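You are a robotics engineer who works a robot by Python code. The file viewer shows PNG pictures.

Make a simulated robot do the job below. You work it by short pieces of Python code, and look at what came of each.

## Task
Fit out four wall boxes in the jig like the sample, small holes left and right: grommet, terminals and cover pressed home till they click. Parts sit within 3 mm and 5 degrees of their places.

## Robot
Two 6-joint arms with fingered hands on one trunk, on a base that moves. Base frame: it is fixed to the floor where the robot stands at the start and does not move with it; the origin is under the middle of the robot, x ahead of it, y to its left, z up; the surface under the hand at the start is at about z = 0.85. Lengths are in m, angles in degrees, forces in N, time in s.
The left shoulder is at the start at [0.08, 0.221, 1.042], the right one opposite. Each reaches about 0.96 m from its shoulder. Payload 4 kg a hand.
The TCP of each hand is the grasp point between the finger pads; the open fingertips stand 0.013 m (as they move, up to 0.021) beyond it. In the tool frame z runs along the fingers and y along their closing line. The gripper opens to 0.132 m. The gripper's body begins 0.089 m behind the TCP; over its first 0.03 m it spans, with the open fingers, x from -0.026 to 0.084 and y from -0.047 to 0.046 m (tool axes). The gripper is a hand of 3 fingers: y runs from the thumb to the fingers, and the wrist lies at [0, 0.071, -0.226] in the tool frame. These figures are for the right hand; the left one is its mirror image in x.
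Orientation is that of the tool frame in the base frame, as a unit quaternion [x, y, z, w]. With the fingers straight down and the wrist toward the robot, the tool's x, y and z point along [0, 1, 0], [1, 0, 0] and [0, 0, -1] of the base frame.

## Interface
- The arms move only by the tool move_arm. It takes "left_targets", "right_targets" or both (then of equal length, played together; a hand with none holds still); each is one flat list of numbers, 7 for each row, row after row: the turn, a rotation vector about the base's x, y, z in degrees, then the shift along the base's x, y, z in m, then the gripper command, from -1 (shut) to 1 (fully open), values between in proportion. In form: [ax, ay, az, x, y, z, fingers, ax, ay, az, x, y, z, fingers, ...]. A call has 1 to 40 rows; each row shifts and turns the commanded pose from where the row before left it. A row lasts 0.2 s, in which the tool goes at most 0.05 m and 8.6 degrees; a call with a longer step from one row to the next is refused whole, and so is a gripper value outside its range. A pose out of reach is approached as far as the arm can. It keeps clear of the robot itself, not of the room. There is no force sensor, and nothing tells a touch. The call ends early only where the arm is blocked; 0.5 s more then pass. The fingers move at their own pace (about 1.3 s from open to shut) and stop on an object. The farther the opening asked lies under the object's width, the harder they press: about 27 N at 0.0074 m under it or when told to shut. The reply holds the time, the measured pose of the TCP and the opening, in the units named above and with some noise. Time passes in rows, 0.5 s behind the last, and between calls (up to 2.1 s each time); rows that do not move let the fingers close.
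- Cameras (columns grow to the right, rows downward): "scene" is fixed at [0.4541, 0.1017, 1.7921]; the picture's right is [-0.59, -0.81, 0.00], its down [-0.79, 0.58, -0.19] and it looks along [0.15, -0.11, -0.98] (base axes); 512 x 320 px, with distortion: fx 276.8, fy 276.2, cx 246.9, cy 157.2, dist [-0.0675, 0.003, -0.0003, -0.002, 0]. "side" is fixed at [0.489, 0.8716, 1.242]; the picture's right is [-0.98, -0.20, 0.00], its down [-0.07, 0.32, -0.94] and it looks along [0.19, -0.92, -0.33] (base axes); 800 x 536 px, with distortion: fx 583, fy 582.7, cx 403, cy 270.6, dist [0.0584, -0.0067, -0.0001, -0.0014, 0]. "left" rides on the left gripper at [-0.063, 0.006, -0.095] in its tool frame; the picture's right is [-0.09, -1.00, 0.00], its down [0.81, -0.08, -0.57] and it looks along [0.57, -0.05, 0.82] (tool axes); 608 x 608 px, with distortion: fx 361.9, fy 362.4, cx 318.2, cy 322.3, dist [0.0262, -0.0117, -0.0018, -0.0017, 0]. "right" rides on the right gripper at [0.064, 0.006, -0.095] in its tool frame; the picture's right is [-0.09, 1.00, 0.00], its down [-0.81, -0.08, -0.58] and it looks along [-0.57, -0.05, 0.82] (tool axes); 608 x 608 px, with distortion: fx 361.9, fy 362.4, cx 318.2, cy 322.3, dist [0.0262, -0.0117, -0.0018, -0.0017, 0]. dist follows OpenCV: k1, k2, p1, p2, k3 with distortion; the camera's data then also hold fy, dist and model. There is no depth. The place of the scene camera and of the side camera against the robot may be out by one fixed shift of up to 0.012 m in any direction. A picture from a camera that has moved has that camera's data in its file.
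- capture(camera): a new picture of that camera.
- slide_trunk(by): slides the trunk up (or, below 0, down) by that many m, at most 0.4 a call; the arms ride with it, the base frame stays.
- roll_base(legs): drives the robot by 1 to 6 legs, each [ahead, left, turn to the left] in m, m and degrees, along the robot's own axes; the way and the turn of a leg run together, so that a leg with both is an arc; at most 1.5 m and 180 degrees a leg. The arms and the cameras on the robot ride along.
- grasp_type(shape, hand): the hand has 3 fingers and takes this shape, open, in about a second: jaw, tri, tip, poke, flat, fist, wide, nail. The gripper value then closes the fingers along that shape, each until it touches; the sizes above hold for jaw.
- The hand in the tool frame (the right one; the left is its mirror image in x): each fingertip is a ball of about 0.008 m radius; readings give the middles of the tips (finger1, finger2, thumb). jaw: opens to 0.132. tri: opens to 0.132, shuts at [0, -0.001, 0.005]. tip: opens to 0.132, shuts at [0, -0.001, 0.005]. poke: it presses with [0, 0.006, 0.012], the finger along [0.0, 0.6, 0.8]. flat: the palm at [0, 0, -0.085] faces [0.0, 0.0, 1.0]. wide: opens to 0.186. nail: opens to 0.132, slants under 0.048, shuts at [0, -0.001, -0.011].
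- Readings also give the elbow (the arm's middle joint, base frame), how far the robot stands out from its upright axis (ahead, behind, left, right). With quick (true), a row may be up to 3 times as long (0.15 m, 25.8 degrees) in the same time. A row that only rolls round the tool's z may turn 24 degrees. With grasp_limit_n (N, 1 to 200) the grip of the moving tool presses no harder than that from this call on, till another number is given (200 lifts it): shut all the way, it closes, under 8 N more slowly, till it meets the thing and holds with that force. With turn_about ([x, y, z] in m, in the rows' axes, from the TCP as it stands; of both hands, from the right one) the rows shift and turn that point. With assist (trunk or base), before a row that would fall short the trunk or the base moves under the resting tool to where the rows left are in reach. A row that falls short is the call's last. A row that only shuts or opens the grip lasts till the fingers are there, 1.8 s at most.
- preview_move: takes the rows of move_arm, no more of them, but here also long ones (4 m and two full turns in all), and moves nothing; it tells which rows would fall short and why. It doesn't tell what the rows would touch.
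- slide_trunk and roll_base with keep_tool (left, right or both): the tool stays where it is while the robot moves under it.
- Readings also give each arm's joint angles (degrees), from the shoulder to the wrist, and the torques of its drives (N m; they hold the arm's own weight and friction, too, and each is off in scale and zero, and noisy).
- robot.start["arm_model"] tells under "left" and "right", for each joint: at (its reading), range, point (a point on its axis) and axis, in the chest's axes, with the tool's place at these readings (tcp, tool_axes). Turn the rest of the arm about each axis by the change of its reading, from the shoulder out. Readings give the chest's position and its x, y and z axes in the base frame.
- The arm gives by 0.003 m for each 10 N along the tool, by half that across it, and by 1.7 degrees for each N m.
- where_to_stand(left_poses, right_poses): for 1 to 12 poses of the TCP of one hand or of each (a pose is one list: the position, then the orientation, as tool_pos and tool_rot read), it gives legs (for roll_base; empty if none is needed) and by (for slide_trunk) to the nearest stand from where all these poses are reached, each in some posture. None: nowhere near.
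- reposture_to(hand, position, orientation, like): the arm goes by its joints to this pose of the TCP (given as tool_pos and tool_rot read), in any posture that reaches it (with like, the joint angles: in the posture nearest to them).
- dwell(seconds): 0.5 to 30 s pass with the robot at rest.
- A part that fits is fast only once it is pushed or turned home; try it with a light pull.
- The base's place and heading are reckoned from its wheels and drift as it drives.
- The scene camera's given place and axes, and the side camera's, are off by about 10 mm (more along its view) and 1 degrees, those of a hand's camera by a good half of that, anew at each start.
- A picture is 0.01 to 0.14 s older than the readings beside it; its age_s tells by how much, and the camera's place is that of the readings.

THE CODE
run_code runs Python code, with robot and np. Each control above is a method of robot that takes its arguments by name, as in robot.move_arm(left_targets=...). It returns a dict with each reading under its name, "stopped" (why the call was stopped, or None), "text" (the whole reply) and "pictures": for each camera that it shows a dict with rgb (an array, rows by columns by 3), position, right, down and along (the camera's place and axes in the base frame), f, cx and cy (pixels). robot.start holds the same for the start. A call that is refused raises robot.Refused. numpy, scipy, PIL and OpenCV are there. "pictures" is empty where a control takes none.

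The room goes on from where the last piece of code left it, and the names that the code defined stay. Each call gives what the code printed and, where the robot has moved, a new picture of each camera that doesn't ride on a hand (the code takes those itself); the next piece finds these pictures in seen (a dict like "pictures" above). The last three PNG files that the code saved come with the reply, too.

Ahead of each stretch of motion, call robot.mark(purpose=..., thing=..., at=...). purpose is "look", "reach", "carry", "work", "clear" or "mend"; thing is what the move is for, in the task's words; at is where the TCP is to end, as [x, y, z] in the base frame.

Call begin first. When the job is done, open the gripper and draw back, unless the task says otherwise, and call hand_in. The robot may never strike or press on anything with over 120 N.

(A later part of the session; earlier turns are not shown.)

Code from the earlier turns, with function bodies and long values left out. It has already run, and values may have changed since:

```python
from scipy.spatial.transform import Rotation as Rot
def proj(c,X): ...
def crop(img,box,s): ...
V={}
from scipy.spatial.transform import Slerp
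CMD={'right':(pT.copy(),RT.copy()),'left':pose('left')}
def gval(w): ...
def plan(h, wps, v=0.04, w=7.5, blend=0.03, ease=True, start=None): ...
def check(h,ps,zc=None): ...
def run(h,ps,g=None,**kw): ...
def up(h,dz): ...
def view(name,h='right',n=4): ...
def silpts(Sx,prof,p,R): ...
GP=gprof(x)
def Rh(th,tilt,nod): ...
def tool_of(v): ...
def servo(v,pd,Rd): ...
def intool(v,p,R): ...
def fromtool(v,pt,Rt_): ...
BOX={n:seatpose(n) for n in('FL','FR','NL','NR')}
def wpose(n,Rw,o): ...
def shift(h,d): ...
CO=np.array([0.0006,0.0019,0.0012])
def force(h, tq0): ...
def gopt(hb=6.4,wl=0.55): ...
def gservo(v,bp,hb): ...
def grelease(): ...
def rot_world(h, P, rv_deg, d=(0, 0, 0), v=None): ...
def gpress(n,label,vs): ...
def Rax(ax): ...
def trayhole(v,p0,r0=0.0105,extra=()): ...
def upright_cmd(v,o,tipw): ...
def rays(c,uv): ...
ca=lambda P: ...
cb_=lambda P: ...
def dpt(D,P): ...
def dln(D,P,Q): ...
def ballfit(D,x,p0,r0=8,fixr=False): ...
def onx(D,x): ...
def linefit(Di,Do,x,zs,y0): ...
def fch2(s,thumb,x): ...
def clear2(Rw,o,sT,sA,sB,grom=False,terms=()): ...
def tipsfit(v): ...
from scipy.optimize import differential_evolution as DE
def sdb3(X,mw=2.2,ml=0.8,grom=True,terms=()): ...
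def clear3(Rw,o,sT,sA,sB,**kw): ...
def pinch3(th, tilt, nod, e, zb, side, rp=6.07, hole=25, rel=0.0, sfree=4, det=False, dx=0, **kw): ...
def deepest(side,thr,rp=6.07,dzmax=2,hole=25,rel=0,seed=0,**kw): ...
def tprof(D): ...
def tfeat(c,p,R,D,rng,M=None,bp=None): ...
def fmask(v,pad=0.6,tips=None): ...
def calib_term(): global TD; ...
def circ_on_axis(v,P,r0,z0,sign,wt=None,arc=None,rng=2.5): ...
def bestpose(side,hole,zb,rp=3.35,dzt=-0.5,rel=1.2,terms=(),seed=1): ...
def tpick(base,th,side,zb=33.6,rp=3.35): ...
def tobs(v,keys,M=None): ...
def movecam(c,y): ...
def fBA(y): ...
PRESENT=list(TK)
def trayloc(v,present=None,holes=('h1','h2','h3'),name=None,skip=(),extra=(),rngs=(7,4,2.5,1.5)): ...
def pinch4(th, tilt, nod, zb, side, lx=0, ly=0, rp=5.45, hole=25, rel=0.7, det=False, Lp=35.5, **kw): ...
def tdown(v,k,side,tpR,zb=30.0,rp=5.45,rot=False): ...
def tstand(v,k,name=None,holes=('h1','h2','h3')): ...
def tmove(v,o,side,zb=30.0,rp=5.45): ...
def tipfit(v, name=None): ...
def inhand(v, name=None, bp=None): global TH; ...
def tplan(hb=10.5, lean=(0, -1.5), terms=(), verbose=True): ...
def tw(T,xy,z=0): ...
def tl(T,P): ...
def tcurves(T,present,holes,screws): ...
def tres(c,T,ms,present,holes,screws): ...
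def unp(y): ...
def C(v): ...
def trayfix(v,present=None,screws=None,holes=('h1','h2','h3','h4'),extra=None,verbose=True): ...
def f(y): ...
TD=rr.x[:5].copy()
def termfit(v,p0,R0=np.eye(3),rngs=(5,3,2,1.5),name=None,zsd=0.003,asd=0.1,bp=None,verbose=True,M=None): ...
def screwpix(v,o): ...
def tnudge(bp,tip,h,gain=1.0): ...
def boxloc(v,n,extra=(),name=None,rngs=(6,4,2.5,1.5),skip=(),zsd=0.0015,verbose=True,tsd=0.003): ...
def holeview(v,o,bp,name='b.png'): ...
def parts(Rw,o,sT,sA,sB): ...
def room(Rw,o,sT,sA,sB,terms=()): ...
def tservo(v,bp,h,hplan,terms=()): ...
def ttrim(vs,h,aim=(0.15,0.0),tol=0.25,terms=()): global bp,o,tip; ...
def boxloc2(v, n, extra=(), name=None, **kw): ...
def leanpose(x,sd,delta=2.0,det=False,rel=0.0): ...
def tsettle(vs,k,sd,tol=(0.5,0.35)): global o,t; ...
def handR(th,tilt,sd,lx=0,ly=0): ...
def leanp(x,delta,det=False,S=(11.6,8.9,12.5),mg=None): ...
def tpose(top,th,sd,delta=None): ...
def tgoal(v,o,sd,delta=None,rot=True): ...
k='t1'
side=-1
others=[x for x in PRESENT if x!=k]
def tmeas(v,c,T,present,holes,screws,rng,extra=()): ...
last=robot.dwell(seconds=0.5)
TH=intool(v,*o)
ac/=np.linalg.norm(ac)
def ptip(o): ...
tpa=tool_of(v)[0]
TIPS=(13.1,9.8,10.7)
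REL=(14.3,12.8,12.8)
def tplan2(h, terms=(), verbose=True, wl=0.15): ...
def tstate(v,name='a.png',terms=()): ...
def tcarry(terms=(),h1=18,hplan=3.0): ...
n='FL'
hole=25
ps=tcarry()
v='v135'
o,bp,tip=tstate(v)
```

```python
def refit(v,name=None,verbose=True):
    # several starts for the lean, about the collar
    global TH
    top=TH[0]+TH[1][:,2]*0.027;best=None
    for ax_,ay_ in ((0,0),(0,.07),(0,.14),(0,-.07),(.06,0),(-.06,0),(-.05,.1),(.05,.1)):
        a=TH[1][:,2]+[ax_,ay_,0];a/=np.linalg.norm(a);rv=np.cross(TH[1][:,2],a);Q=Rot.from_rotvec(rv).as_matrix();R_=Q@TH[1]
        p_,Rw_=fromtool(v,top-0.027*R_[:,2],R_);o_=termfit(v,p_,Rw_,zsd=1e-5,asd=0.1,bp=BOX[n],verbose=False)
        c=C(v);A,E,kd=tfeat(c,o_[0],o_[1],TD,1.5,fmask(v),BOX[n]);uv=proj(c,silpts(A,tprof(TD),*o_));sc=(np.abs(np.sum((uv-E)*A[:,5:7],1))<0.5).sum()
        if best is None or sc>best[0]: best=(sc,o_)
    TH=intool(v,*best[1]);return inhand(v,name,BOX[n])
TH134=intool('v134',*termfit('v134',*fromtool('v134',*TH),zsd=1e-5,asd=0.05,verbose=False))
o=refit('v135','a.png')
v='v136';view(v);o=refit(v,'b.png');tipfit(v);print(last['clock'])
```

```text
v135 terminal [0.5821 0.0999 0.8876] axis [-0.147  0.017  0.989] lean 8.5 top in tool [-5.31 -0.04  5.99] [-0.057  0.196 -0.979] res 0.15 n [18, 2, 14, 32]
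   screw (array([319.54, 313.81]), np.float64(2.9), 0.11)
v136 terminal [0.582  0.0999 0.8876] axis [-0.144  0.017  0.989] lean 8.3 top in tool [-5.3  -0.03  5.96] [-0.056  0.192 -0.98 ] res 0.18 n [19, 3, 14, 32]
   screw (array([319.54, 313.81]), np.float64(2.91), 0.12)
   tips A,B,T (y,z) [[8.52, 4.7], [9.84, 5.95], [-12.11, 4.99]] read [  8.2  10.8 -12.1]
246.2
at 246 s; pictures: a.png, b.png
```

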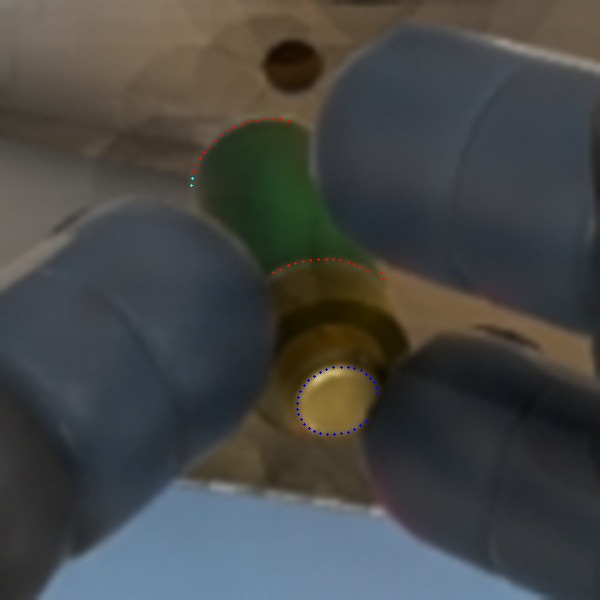

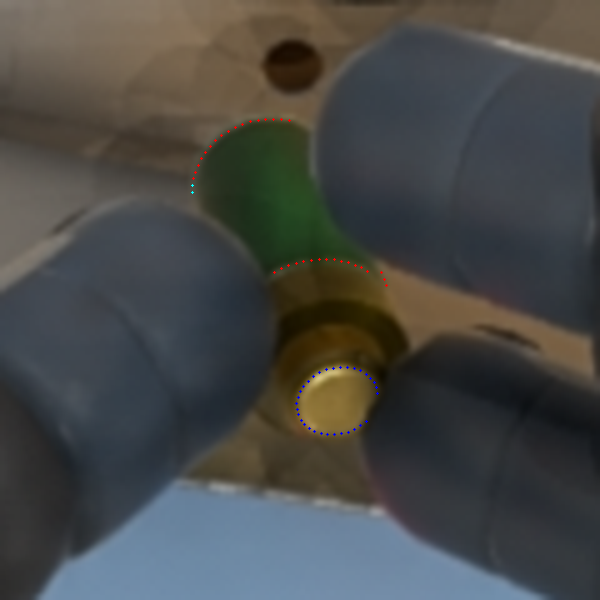

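```python
ray=np.array([-0.57,-0.05,0.82]);TH=(TH[0]+ray*0.0012,TH[1]);o=inhand(v,bp=BOX[n]);TIPS=(12.1,8.5,9.85)
o,bp,tip=tstate(v,None);t=tservo(v,bp,6.0,3.5)
print((t[0]-CMD['right'][0])*1000,np.degrees(Rot.from_matrix(t[1]@CMD['right'][1].T).as_rotvec()))
mid=(np.r_[t[0][:2],CMD['right'][0][2]-0.003],t[1])
ps=plan('right',[mid,t],v=0.003,w=1.8,blend=0.002);print(len(ps));assert check('right',ps)<1e-3
run('right',ps)
v='v137';view(v);o,bp,tip=tstate(v);tipfit(v);holeview(v,o,bp)
```

```text
v136 terminal [0.5821 0.1003 0.8867] axis [-0.145  0.025  0.989] lean 8.4 top in tool [-5.91 -0.1   6.95] [-0.064  0.193 -0.979] res 0.14 n [19, 3, 14, 32]
   screw (array([319.54, 313.81]), np.float64(2.94), 0.12)
v136 terminal [0.5821 0.1003 0.8867] axis [-0.145  0.025  0.989] lean 8.4 top in tool [-5.91 -0.1   6.95] [-0.064  0.193 -0.979] res 0.14 n [19, 3, 14, 32]
   screw (array([319.54, 313.81]), np.float64(2.94), 0.12)
v136 FL box moved (box axes) [ 1.98 -1.11  0.77] yaw 0.05 tilt [-0.13 -0.05] score 1694
   pin tip from hole [ 3.74  0.21 16.34] lean [-8.2 -1. ] tcp [ 1.2 18.9 57. ] room [ 3.  11.6  0.1] [2.3 8.9 1. ]
   h 3.5 th, lean [22.5 -3.  -2.9] [ 1.5 17.6 44. ] [[-0.6, 2.2, 1.5], [-1.5, 2.8, 2.7]]
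[  0.0602  -1.2645 -10.467 ] [2.861  4.602  4.4302]
8
ik err 0.0000 min [ -35.   26.   54.  -21.  -53. -146.] max [ -33.   28.   58.  -13.  -51. -139.]
stopped: None | t 248.2 | right [0.5787, 0.0945, 0.9115] [0.741, -0.667, -0.073, 0.018] open 0.0032 q [-32.5, 27.6, 0.0, 54.8, -13.3, -51.3, -146.4] chest [0.0025, 0.0019, 1.5407]
   meas-cmd mm [ 1.  -2.   0.6] deg [-0.28 -0.12 -0.1 ] tq [-0.28, 16.86, -1.36, 6.72, -0.1, 0.48, 0.0]
v137 terminal [0.5769 0.1009 0.8762] axis [-0.063 -0.022  0.998] lean 3.8 top in tool [-5.83 -0.11  6.93] [-0.069  0.189 -0.98 ] res 0.15 n [20, 3, 14, 32]
   screw (array([319.16, 313.64]), np.float64(2.87), 0.15)
v137 FL box moved (box axes) [ 0.01 -1.16  0.22] yaw 0.01 tilt [-0.08  0.03] score 1432
   pin tip from hole [-0.   -0.58  6.42] lean [-3.  -2.3] tcp [ 1.4 17.5 47. ] room [0.9 5.2 1.7] [0.  5.8 2.8]
   tips A,B,T (y,z) [[8.32, 4.55], [9.74, 6.18], [-12.11, 4.94]] read [  8.2  10.8 -12.1]
   hole by its own edge [ 0.08 -0.19] 0.05 0.54
at 248 s; pictures: scene, side, a.png, b.png
```

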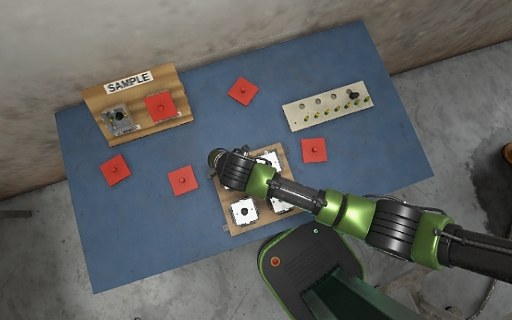

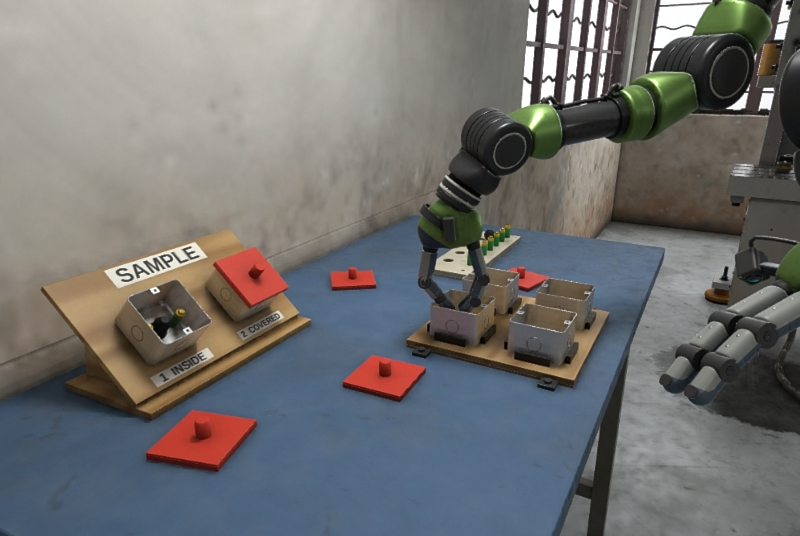

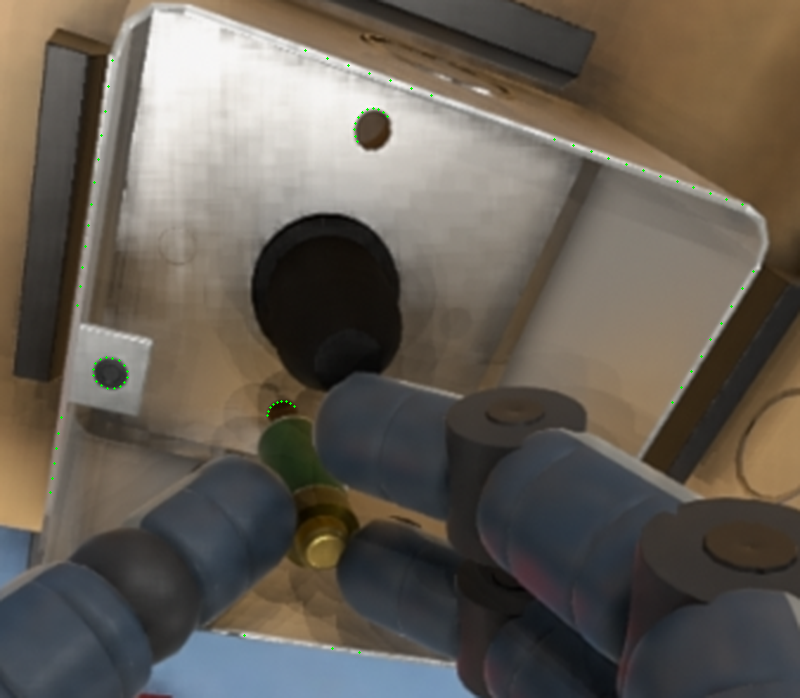

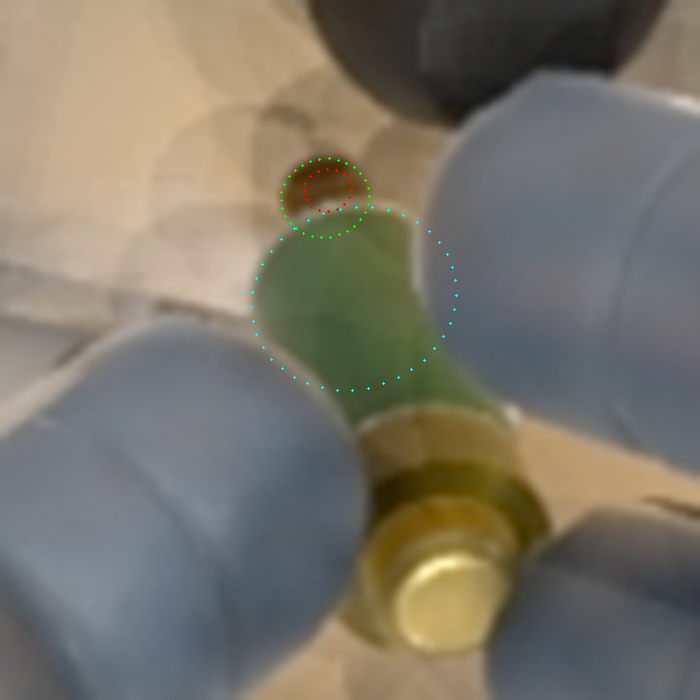

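```python
def tmove(v,o,bp,tip,h,aim=(0,0),dlean=(0,0)):
    tipw=o[0]-0.006*o[1][:,2];rv=bp[1]@np.array([-dlean[1],dlean[0],0.]);Q=Rot.from_rotvec(np.radians(rv)).as_matrix()
    tp,tR=tool_of(v);d=bp[1]@np.array([aim[0]-tip[0],aim[1]-tip[1],h-tip[2]])/1000
    return servo(v,tipw+d+Q@(tp-tipw),Q@tR)
t=tmove(v,o,bp,tip,3.2,(0,0.1),(-1.7,0));print((t[0]-CMD['right'][0])*1000)
run('right',[(np.r_[t[0][:2],t[0][2]+0.002],t[1]),t,t])
v='v138';view(v);o,bp,tip=tstate(v);holeview(v,o,bp)
```

```text
[-0.9155  0.9842 -3.1939]
stopped: None | t 248.9 | right [0.578, 0.0958, 0.9086] [0.742, -0.667, -0.061, 0.012] open 0.0029 q [-33.1, 27.0, 0.0, 55.1, -15.3, -50.4, -145.1] chest [0.0023, 0.0019, 1.5407]
   meas-cmd mm [ 1.2 -1.7  0.9] deg [-0.19  0.02 -0.05] tq [0.3, 15.93, -1.3, 6.8, -0.17, 0.55, -0.03]
v138 terminal [0.5777 0.1004 0.8733] axis [-0.092 -0.018  0.996] lean 5.4 top in tool [-5.82 -0.07  6.94] [-0.067  0.19  -0.979] res 0.13 n [20, 0, 17, 32]
   screw (array([319.33, 313.61]), np.float64(2.89), 0.1)
v138 FL box moved (box axes) [ 0.83 -2.14  0.  ] yaw 0.00 tilt [-0.13 -0.17] score 1362
   pin tip from hole [0.25 0.17 3.68] lean [-4.6 -2.3] tcp [ 0.6 18.3 44.3] room [-0.8  2.4  0.9] [-1.6  3.1  1.8]
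   hole by its own edge [ 0.15 -0.19] 0.08 0.54
at 249 s; pictures: scene, side, a.png, b.png
```

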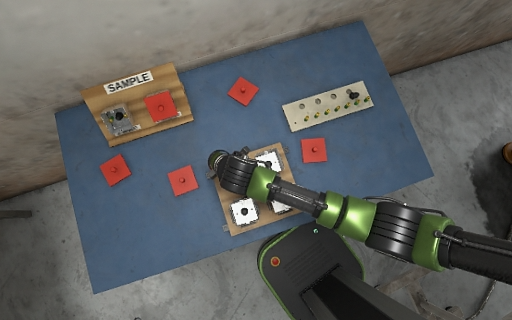

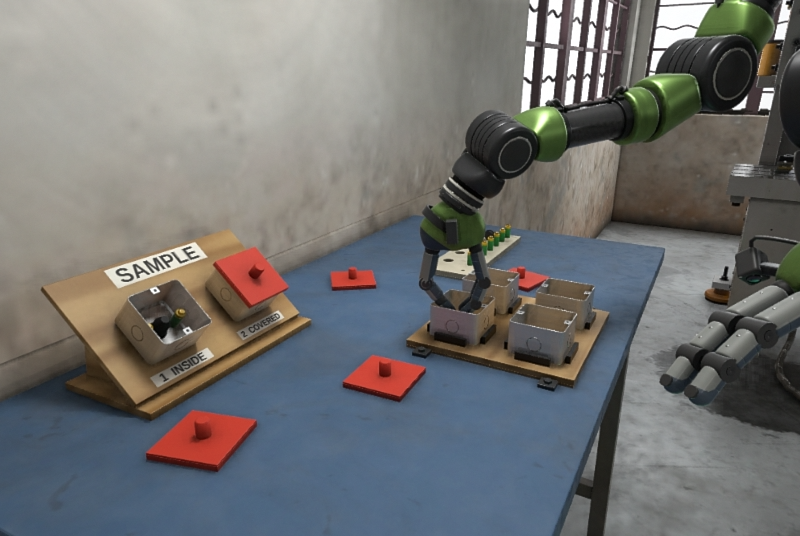

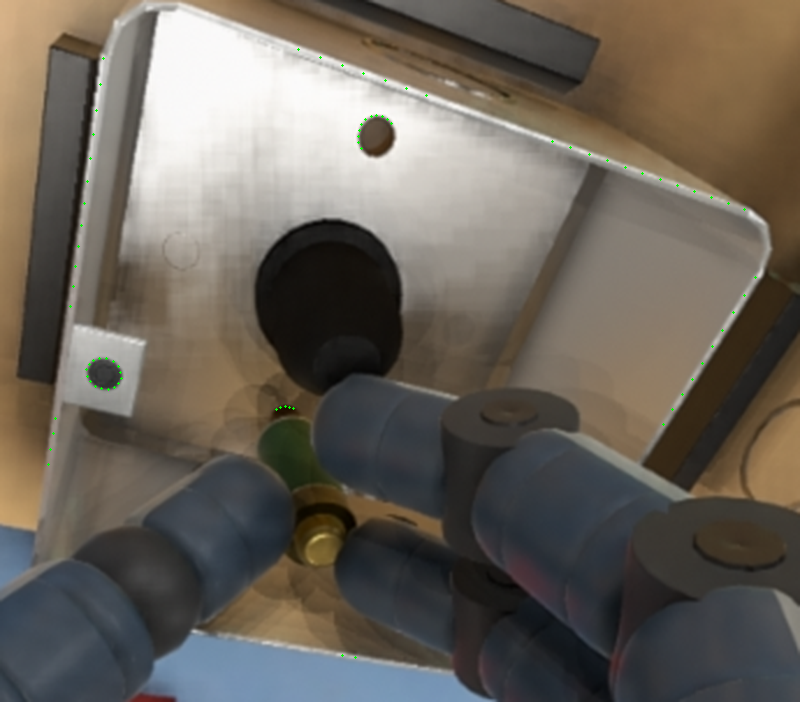

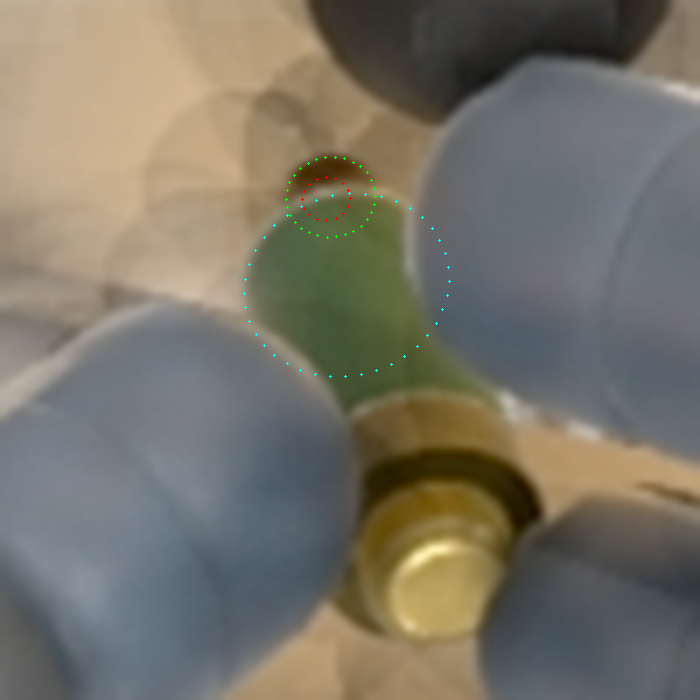

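```python
def partsat(v,bp,S=None): tp,tR=tool_of(v);return parts(bp[1].T@tR,bp[1].T@(tp-bp[0])*1000,*(S or TIPS)).round(1).tolist()
print(partsat(v,bp))
robot.mark(purpose='carry',thing='terminal',at=list(map(float,up('right',-0.0025)[0])))
tq0=np.array(last['right_joint torques'])
run('right',[up('right',-0.0013),up('right',-0.0025)])
v='v139';view(v);o,bp,tip=tstate(v);holeview(v,o,bp);print(partsat(v,bp),force('right',tq0));tipfit(v)
```

```text
[[3.9, 1.2, 13.2, 13.9], [13.7, 24.5, 5.9, 2.4], [6.5, 2.9, 9.1, 19.0]]
stopped: None | t 249.4 | right [0.5788, 0.0952, 0.9068] [0.742, -0.667, -0.061, 0.012] open 0.003 q [-33.1, 27.1, 0.0, 54.7, -15.4, -50.0, -145.0] chest [0.0022, 0.0017, 1.5407]
   meas-cmd mm [ 2.  -2.3  1.6] deg [-0.19  0.02 -0.05] tq [0.21, 16.22, -1.65, 6.14, 0.02, 0.63, 0.08]
v139 terminal [0.5784 0.1006 0.8719] axis [-0.096 -0.007  0.995] lean 5.5 top in tool [-5.83  0.09  6.96] [-0.077  0.194 -0.978] res 0.13 n [20, 1, 17, 29]
   screw (array([319.72, 313.68]), np.float64(2.85), 0.17)
v139 FL box moved (box axes) [ 1.01 -0.98 -0.01] yaw 0.38 tilt [-0.12 -0.12] score 1180
   pin tip from hole [ 0.89 -0.63  2.3 ] lean [-5.1 -1.8] tcp [ 1.1 17.8 42.9] room [-0.9  1.   1.3] [-1.7  1.6  1.5]
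   hole by its own edge [ 0.29 -0.5 ] 0.11 0.38
[[2.7, 1.1, 12.3, 13.0], [13.5, 24.9, 5.4, 1.0], [5.8, 3.3, 8.0, 17.8]] [-1.5533 -1.2513  2.1688]
   tips A,B,T (y,z) [[8.29, 4.34], [9.76, 6.08], [-11.75, 4.82]] read [  8.2  10.8 -12.1]
at 249 s; pictures: scene, side, a.png, b.png
```

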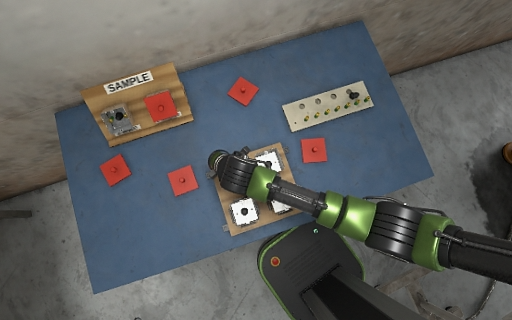

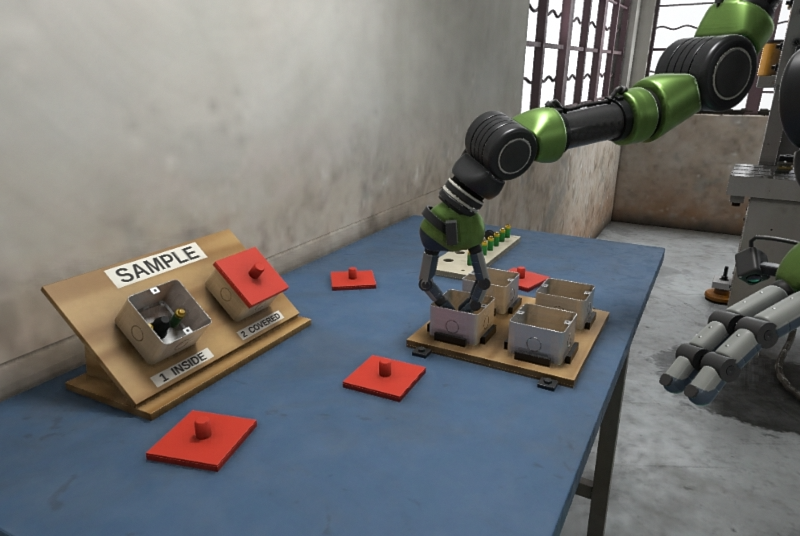

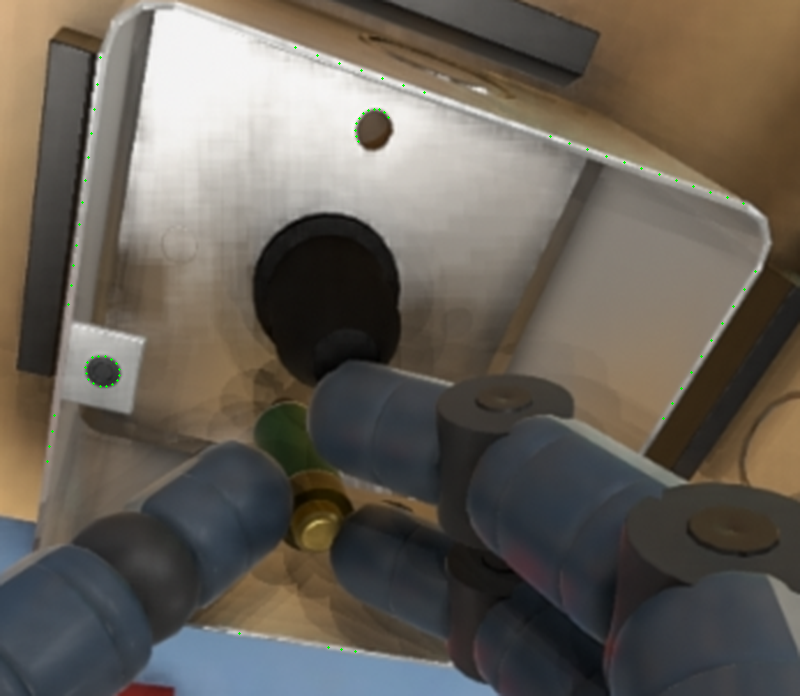

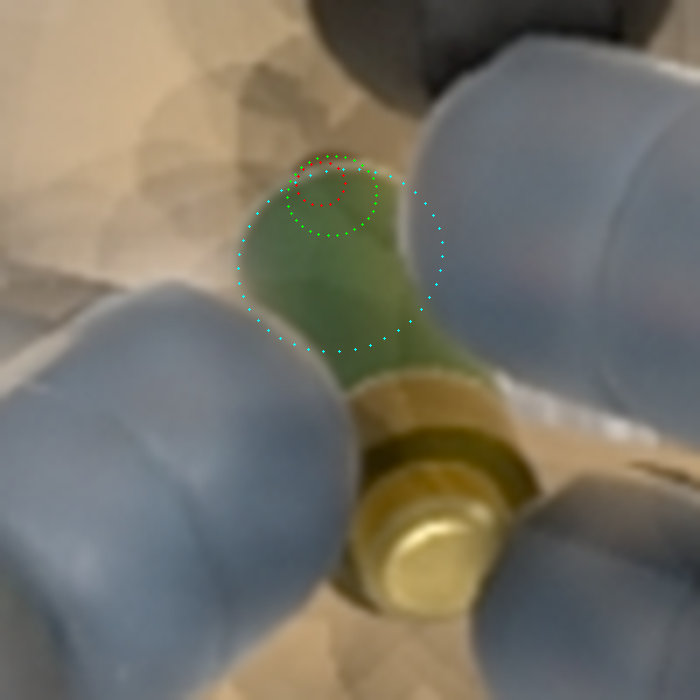

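```python
t=shift('right',bp[1]@np.array([-0.0011,0,-0.0007]))
run('right',[t,t])
v='v140';view(v);o,bp,tip=tstate(v);holeview(v,o,bp);print(partsat(v,bp),force('right',tq0));tipfit(v)
```

```text
stopped: None | t 250.1 | right [0.5786, 0.0952, 0.9065] [0.742, -0.668, -0.06, 0.012] open 0.0028 q [-33.1, 27.2, 0.0, 54.5, -15.5, -49.9, -144.8] chest [0.0024, 0.0011, 1.5407]
   meas-cmd mm [ 2.9 -2.6  2. ] deg [-0.27 -0.07 -0.14] tq [-0.95, 15.08, -1.73, 5.53, 0.1, 0.61, 0.09]
v140 terminal [0.5782 0.1007 0.8716] axis [-0.098 -0.008  0.995] lean 5.6 top in tool [-5.8   0.09  6.96] [-0.075  0.195 -0.978] res 0.13 n [21, 1, 16, 28]
   screw (array([319.68, 313.59]), np.float64(2.82), 0.2)
v140 FL box moved (box axes) [ 0.93 -0.92 -0.1 ] yaw 0.38 tilt [-0.1  -0.13] score 1195
   pin tip from hole [ 0.78 -0.67  2.04] lean [-5.2 -1.9] tcp [ 0.9 17.7 42.6] room [-0.9  0.7  1.4] [-1.7  1.4  1.2]
   hole by its own edge [-1.18  0.36] 0.18 0.42
[[2.6, 1.1, 12.2, 12.8], [13.2, 25.0, 5.1, 0.7], [5.5, 3.4, 7.8, 17.7]] [-0.4122 -2.5918  3.7638]
   tips A,B,T (y,z) [[8.16, 4.58], [9.78, 6.01], [-11.73, 4.8]] read [  8.2  10.8 -12.1]
at 250 s; pictures: scene, side, a.png, b.png
```

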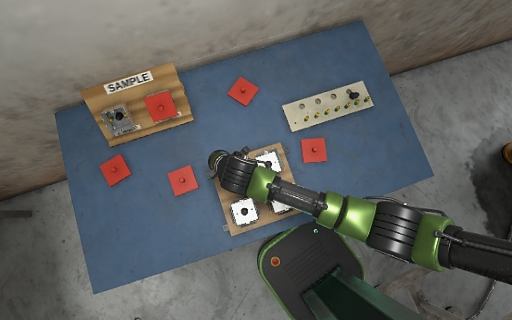

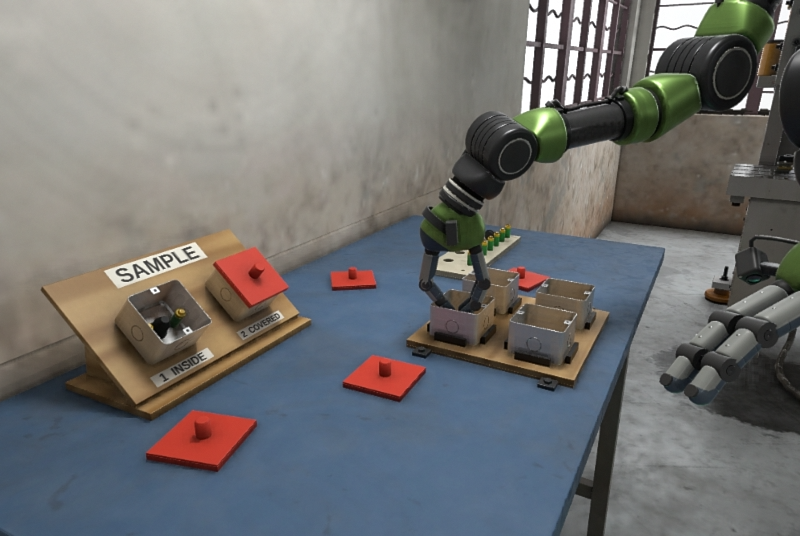

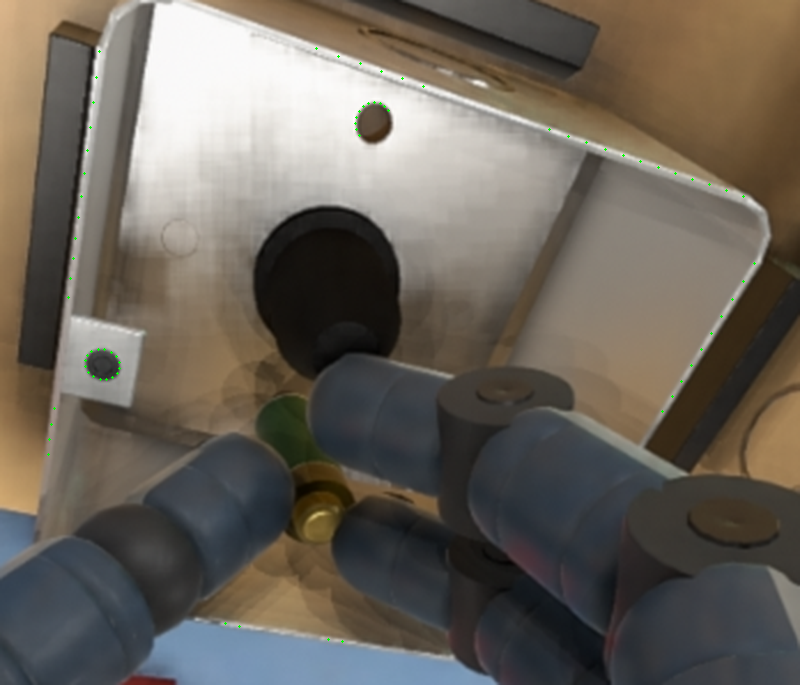

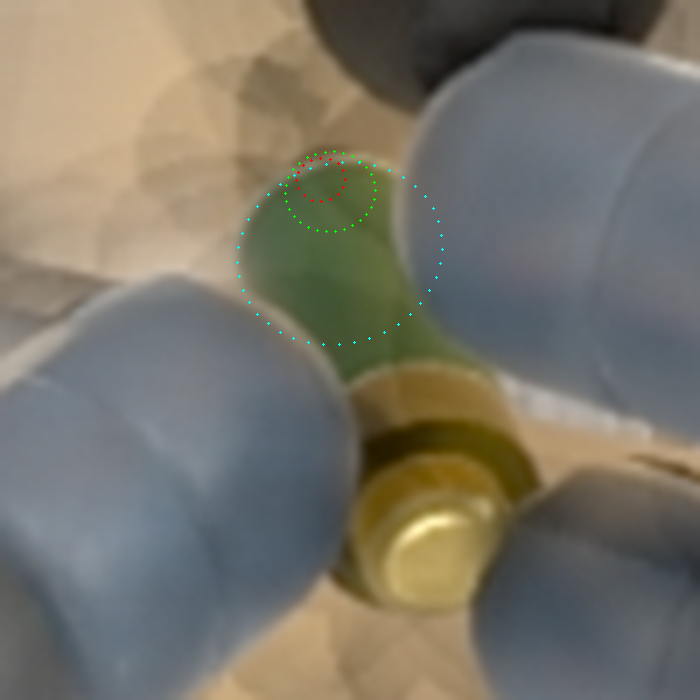

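```python
THk=TH;o8,bp8,tip8=tstate('v138',None);TH=THk
t=tmove('v138',o8,bp8,tip8,1.3,(0.2,-0.1),(-2.2,-0.3));print((t[0]-CMD['right'][0])*1000)
sl=Slerp([0,1],Rot.from_matrix([CMD['right'][1],t[1]]))
run('right',[((t[0]+CMD['right'][0])/2+[0,0,0.001],sl(0.5).as_matrix()),(t[0]+[0,0,0.0008],t[1]),t])
v='v141';view(v);o,bp,tip=tstate(v);holeview(v,o,bp);print(partsat(v,bp),force('right',tq0));tipfit(v)
```

```text
v138 terminal [0.5777 0.1004 0.8733] axis [-0.092 -0.018  0.996] lean 5.4 top in tool [-5.82 -0.07  6.94] [-0.067  0.19  -0.979] res 0.13 n [20, 0, 17, 32]
   screw (array([319.33, 313.61]), np.float64(2.89), 0.1)
v138 FL box moved (box axes) [ 0.83 -2.14  0.  ] yaw 0.00 tilt [-0.13 -0.17] score 1362
   pin tip from hole [0.25 0.17 3.68] lean [-4.6 -2.3] tcp [ 0.6 18.3 44.3] room [-0.8  2.4  0.9] [-1.6  3.1  1.8]
[-0.5725 -0.3126  0.7625]
stopped: None | t 251.0 | right [0.576, 0.0958, 0.9065] [0.742, -0.669, -0.046, 0.0] open 0.0035 q [-33.8, 25.4, 0.0, 57.2, -17.8, -49.3, -143.2] chest [0.0026, 0.0019, 1.5422]
   meas-cmd mm [ 0.8 -1.7  1.3] deg [ 0.03  0.02 -0.28] tq [-0.14, 14.79, -1.16, 6.32, -0.1, 0.3, 0.02]
v141 terminal [0.5783 0.1007 0.8728] axis [-0.128 -0.007  0.992] lean 7.4 top in tool [-5.83 -0.01  6.94] [-0.072  0.188 -0.979] res 0.12 n [21, 1, 17, 23]
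   screw (array([319.31, 313.41]), np.float64(2.83), 0.15)
v141 FL box moved (box axes) [ 1.61 -1.08  1.  ] yaw 0.34 tilt [-0.16 -0.13] score 1194
   pin tip from hole [ 0.3  -0.35  2.14] lean [-6.8 -2.3] tcp [-0.8 17.7 42.7] room [-0.4  0.6 -0.1] [-1.1 -0.1 -1.1]
   hole by its own edge [ 0.18 -0.41] 0.19 0.4
[[5.1, 1.6, 12.7, 12.4], [10.8, 25.0, 2.8, 0.6], [3.1, 3.3, 7.1, 18.2]] [1.5403 0.1482 0.367 ]
   tips A,B,T (y,z) [[8.43, 3.83], [9.56, 5.93], [-11.86, 4.9]] read [  8.3   9.2 -12.1]
at 251 s; pictures: scene, side, a.png, b.png
```

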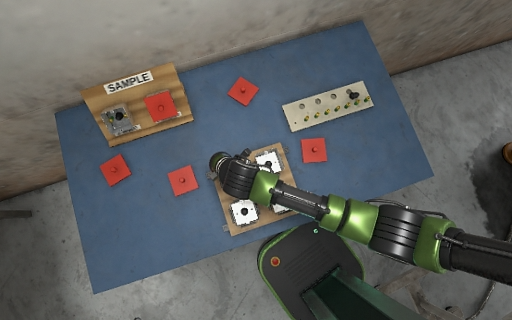

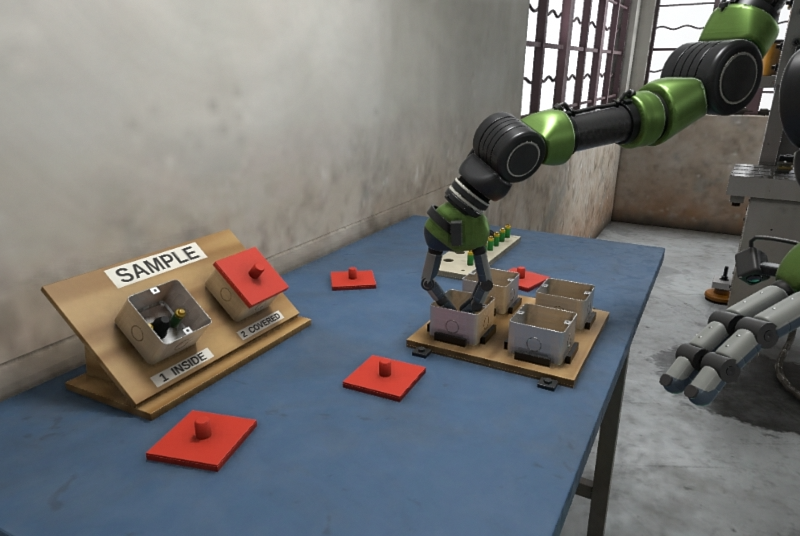

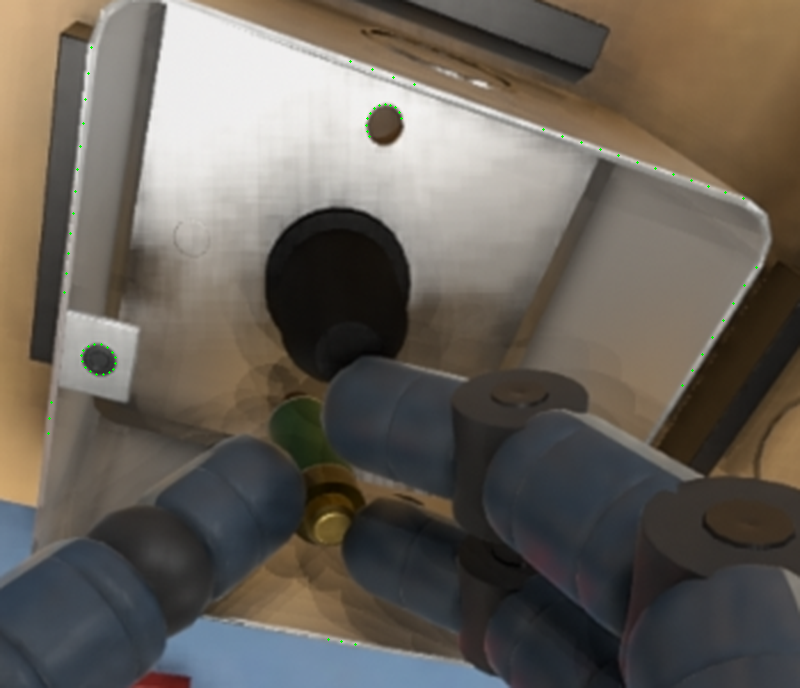

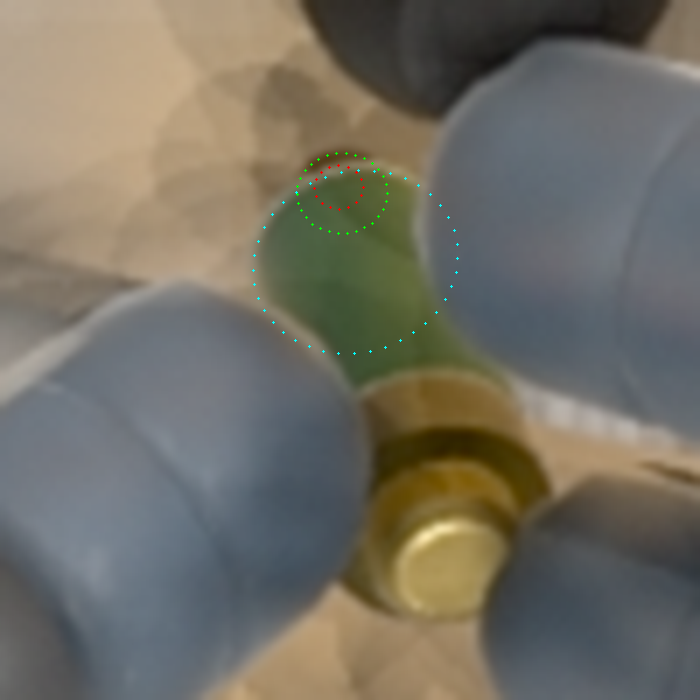

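```python
t=tmove(v,o,bp,tip,2.9,(-0.1,0.0),(1.1,0));print((t[0]-CMD['right'][0])*1000)
run('right',[t,t])
v='v142';view(v);o,bp,tip=tstate(v,None);holeview(v,o,bp);print(partsat(v,bp),force('right',tq0));tipfit(v)
```

```text
[0.4373 0.2326 0.7758]
stopped: None | t 251.6 | right [0.5758, 0.0958, 0.906] [0.741, -0.669, -0.053, 0.006] open 0.0043 q [-33.5, 26.0, 0.0, 56.2, -16.7, -49.7, -143.8] chest [0.0024, 0.0016, 1.5422]
   meas-cmd mm [ 0.2 -1.9 -0. ] deg [-0.26  0.02 -0.33] tq [0.31, 14.67, -0.89, 5.88, 0.09, 0.34, -0.05]
v142 terminal [0.5783 0.102  0.8723] axis [-0.146  0.01   0.989] lean 8.4 top in tool [-6.    0.02  7.08] [-0.096  0.221 -0.97 ] res 0.14 n [21, 0, 14, 0]
   screw (array([319.49, 314.17]), np.float64(2.95), 0.15)
v142 FL box moved (box axes) [1.   0.48 1.04] yaw 0.28 tilt [-0.02 -0.17] score 1235
   pin tip from hole [ 0.62 -0.75  1.7 ] lean [-8.2 -1.7] tcp [-1.1 17.5 42.2] room [-0.6  0.2 -0.1] [-1.4 -0.2 -1.2]
   hole by its own edge [-0.63  0.64] 0.16 0.25
[[4.5, 1.4, 12.4, 11.8], [10.7, 24.8, 2.7, 0.2], [3.1, 3.5, 7.0, 18.1]] [0.2736 0.0411 1.9688]
   tips A,B,T (y,z) [[8.03, 3.54], [9.35, 5.88], [-11.78, 4.36]] read [  7.7   9.2 -12.1]
at 252 s; pictures: scene, side, b.png
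```

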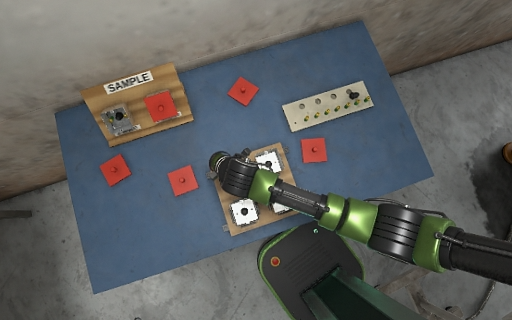

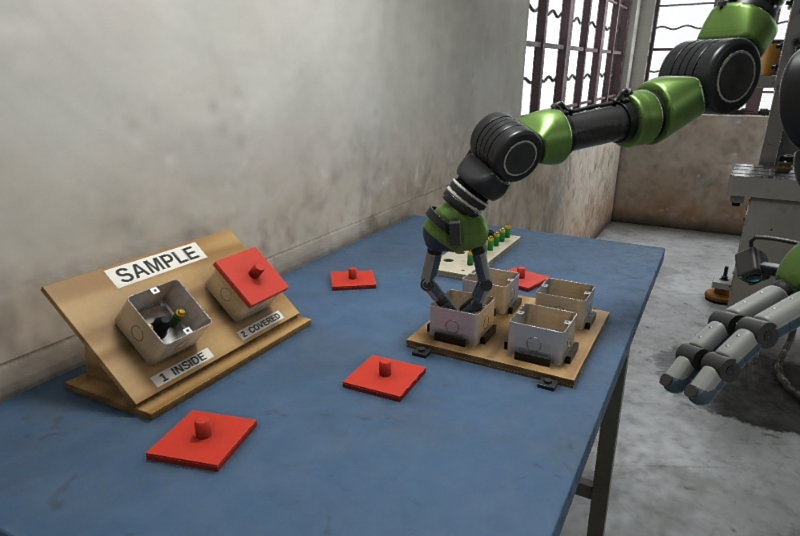

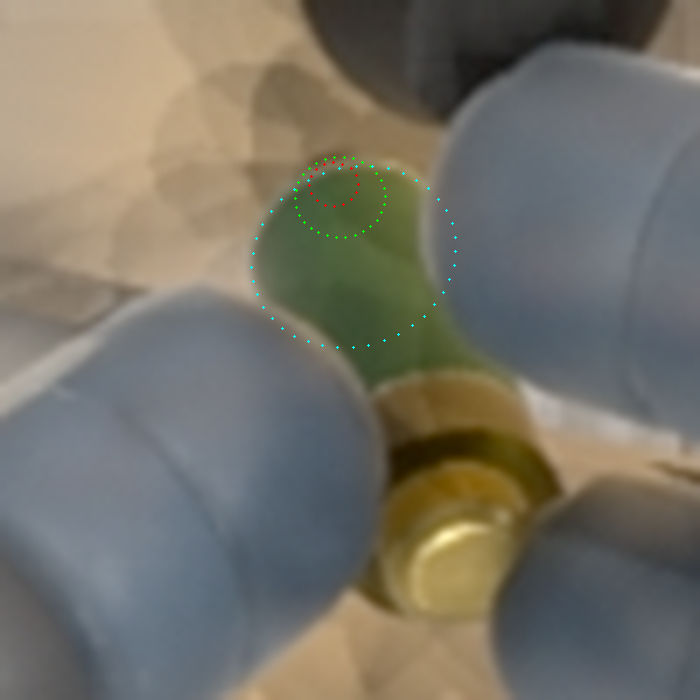

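```python
def tmove(v,o,bp,tip,h,aim=(0,0),dlean=(0,0),dth=0):
    tipw=o[0]-0.006*o[1][:,2];rv=bp[1]@np.array([-dlean[1],dlean[0],0.]);Q=Rot.from_rotvec(np.radians(rv)).as_matrix()@Rot.from_rotvec(np.radians(dth)*o[1][:,2]).as_matrix()
    tp,tR=tool_of(v);d=bp[1]@np.array([aim[0]-tip[0],aim[1]-tip[1],h-tip[2]])/1000
    return servo(v,tipw+d+Q@(tp-tipw),Q@tR)
def predict(v,bp,t,S=None):
    tp,tR=tool_of(v);pc,Rc=V[v]['cmd'];p_=tp+t[0]-pc;R_=t[1]@Rc.T@tR
    return parts(bp[1].T@R_,bp[1].T@(p_-bp[0])*1000,*(S or TIPS)).round(1).tolist()
for dl,dt in ((1.5,-3),(2.0,-3),(2.0,-4)):
    t=tmove(v,o,bp,tip,4.0,(-0.1,0.0),(dl,-0.8),dt);print(dl,dt,(t[0]-CMD['right'][0])*1000,predict(v,bp,t))
t=tmove(v,o,bp,tip,4.0,(-0.1,0.0),(1.7,-0.8),-3)
run('right',[up('right',0.002),(t[0]+[0,0,0.0005],t[1]),t])
v='v143';view(v);o,bp,tip=tstate(v,None);holeview(v,o,bp);print(partsat(v,bp),force('right',tq0));tipfit(v)
```

```text
1.5 -3 [ 0.014  -0.0047  2.1901] [[4.9, 3.4, 11.3, 12.4], [11.0, 24.8, 3.7, 2.4], [5.6, 2.7, 9.4, 19.8]]
2.0 -3 [ 0.3419 -0.1025  2.1971] [[4.4, 3.3, 11.1, 12.5], [11.5, 24.8, 4.1, 2.4], [6.1, 2.7, 9.6, 19.7]]
2.0 -4 [ 0.2277 -0.1332  2.1832] [[4.4, 3.8, 10.6, 12.2], [11.0, 24.8, 3.8, 2.4], [6.1, 2.5, 9.8, 19.9]]
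stopped: None | t 252.4 | right [0.5778, 0.0953, 0.907] [0.726, -0.684, -0.072, -0.001] open 0.0043 q [-32.8, 26.1, 0.0, 56.4, -15.4, -50.5, -142.0] chest [0.0027, 0.0016, 1.5422]
   meas-cmd mm [ 2.  -2.4 -1.2] deg [ 0.03 -0.21  0.16] tq [-0.45, 16.47, -1.0, 6.42, -0.17, 0.48, 0.09]
v143 terminal [0.5785 0.1015 0.8733] axis [-0.152  0.009  0.988] lean 8.8 top in tool [-5.98 -0.11  7.17] [-0.12   0.248 -0.961] res 0.09 n [27, 0, 13, 23]
   screw (array([320.22, 314.24]), np.float64(3.04), 0.18)
v143 FL box moved (box axes) [ 0.34 -0.8   0.06] yaw 0.19 tilt [-0.05  0.06] score 1384
   pin tip from hole [1.65 0.04 3.71] lean [-8.4 -2.1] tcp [-0.4 17.8 44.1] room [0.9 1.9 0.6] [0.2 1.1 1.3]
   hole by its own edge [ 0.   -0.09] 0.08 0.54
[[4.1, 2.9, 11.3, 12.7], [11.6, 24.6, 4.0, 1.9], [6.1, 2.6, 9.4, 19.5]] [-0.2029 -1.4354  0.6239]
   tips A,B,T (y,z) [[9.11, 4.37], [9.55, 6.05], [-11.73, 4.3]] read [  9.4   9.3 -12.1]
at 252 s; pictures: scene, side, b.png
```

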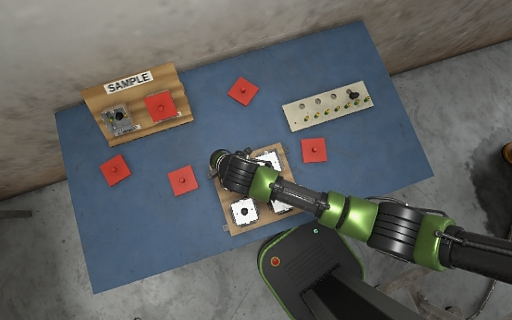

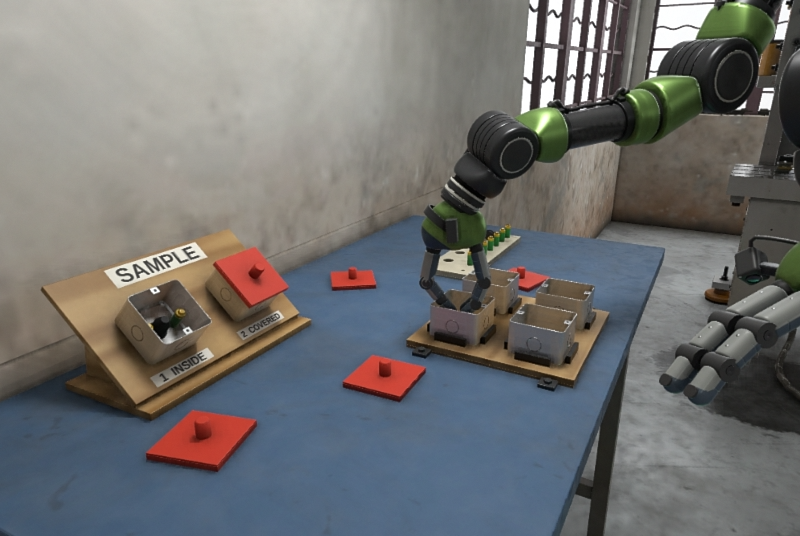

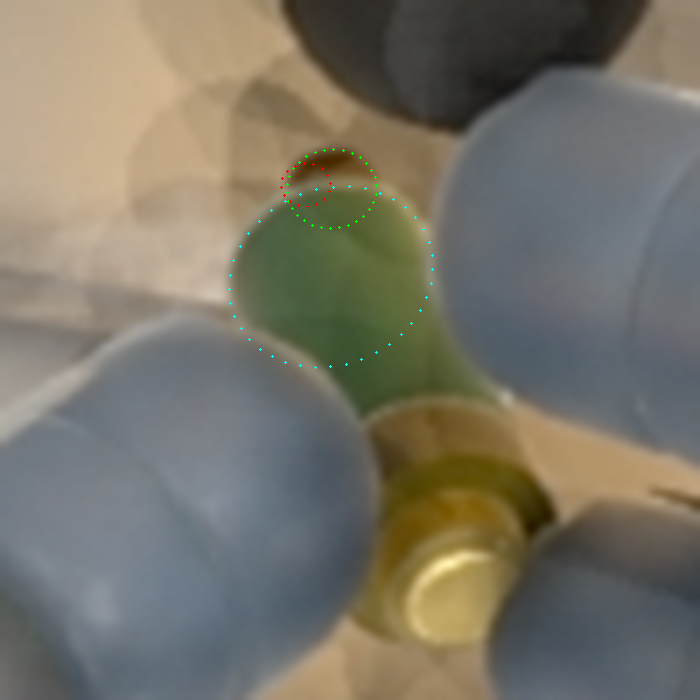

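```python
t=shift('right',bp[1]@np.array([-0.0021,0.0001,-0.0002]))
run('right',[t,t])
v='v144';view(v,n=2);o,bp,tip=tstate(v,None);print(partsat(v,bp));holeview(v,o,bp,'a.png')
if -1.0<tip[0]<0.5 and abs(tip[1])<0.7:
    robot.mark(purpose='clear',thing='terminal',at=list(map(float,CMD['right'][0])))
    run('right',[CMD['right']],gval(0.0105))
    v='v145';view(v);tipfit(v);crop(V[v]['rgb'],(240,200,400,360),6).save('b.png')
```

```text
stopped: None | t 253.0 | right [0.5742, 0.0965, 0.9081] [0.726, -0.684, -0.072, -0.001] open 0.0043 q [-33.0, 25.7, 0.0, 57.1, -15.5, -50.8, -141.9] chest [0.0026, 0.0017, 1.5422]
   meas-cmd mm [ 0.4 -1.9  0.1] deg [ 0.03 -0.21  0.16] tq [-0.8, 15.13, -1.4, 7.27, -0.11, 0.35, 0.07]
v144 terminal [0.5763 0.1026 0.8754] axis [-0.154  0.005  0.988] lean 8.9 top in tool [-5.98 -0.13  7.17] [-0.117  0.249 -0.961] res 0.12 n [27, 0, 13, 23]
   screw (array([320.29, 314.24]), np.float64(3.06), 0.15)
v144 FL box moved (box axes) [-0.02  0.11  1.92] yaw 0.30 tilt [-0.1   0.04] score 1387
   pin tip from hole [-0.36 -0.4   3.97] lean [-8.4 -2.3] tcp [-2.4 17.2 44.3] room [1.6 1.6 1.1] [ 0.9 -0.5 -0.3]
[[5.7, 3.6, 11.3, 11.7], [9.9, 25.2, 2.8, 2.4], [4.6, 3.1, 8.7, 20.1]]
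   hole by its own edge [ 0.01 -0.06] 0.1 0.5
stopped: None | t 254.3 | right [0.5742, 0.0964, 0.908] [0.726, -0.684, -0.072, -0.001] open 0.011 q [-32.9, 25.7, 0.0, 57.1, -15.5, -50.8, -141.9] chest [0.0028, 0.0017, 1.5422]
   meas-cmd mm [ 0.4 -2.   0. ] deg [ 0.03 -0.21  0.16] tq [-0.3, 15.78, -1.67, 7.04, -0.05, 0.37, 0.04]
   tips A,B,T (y,z) [[12.9, 3.6], [12.88, 5.97], [-14.45, 3.52]] read [ 12.6  14.  -13.5]
at 254 s; pictures: scene, side, a.png, b.png
```

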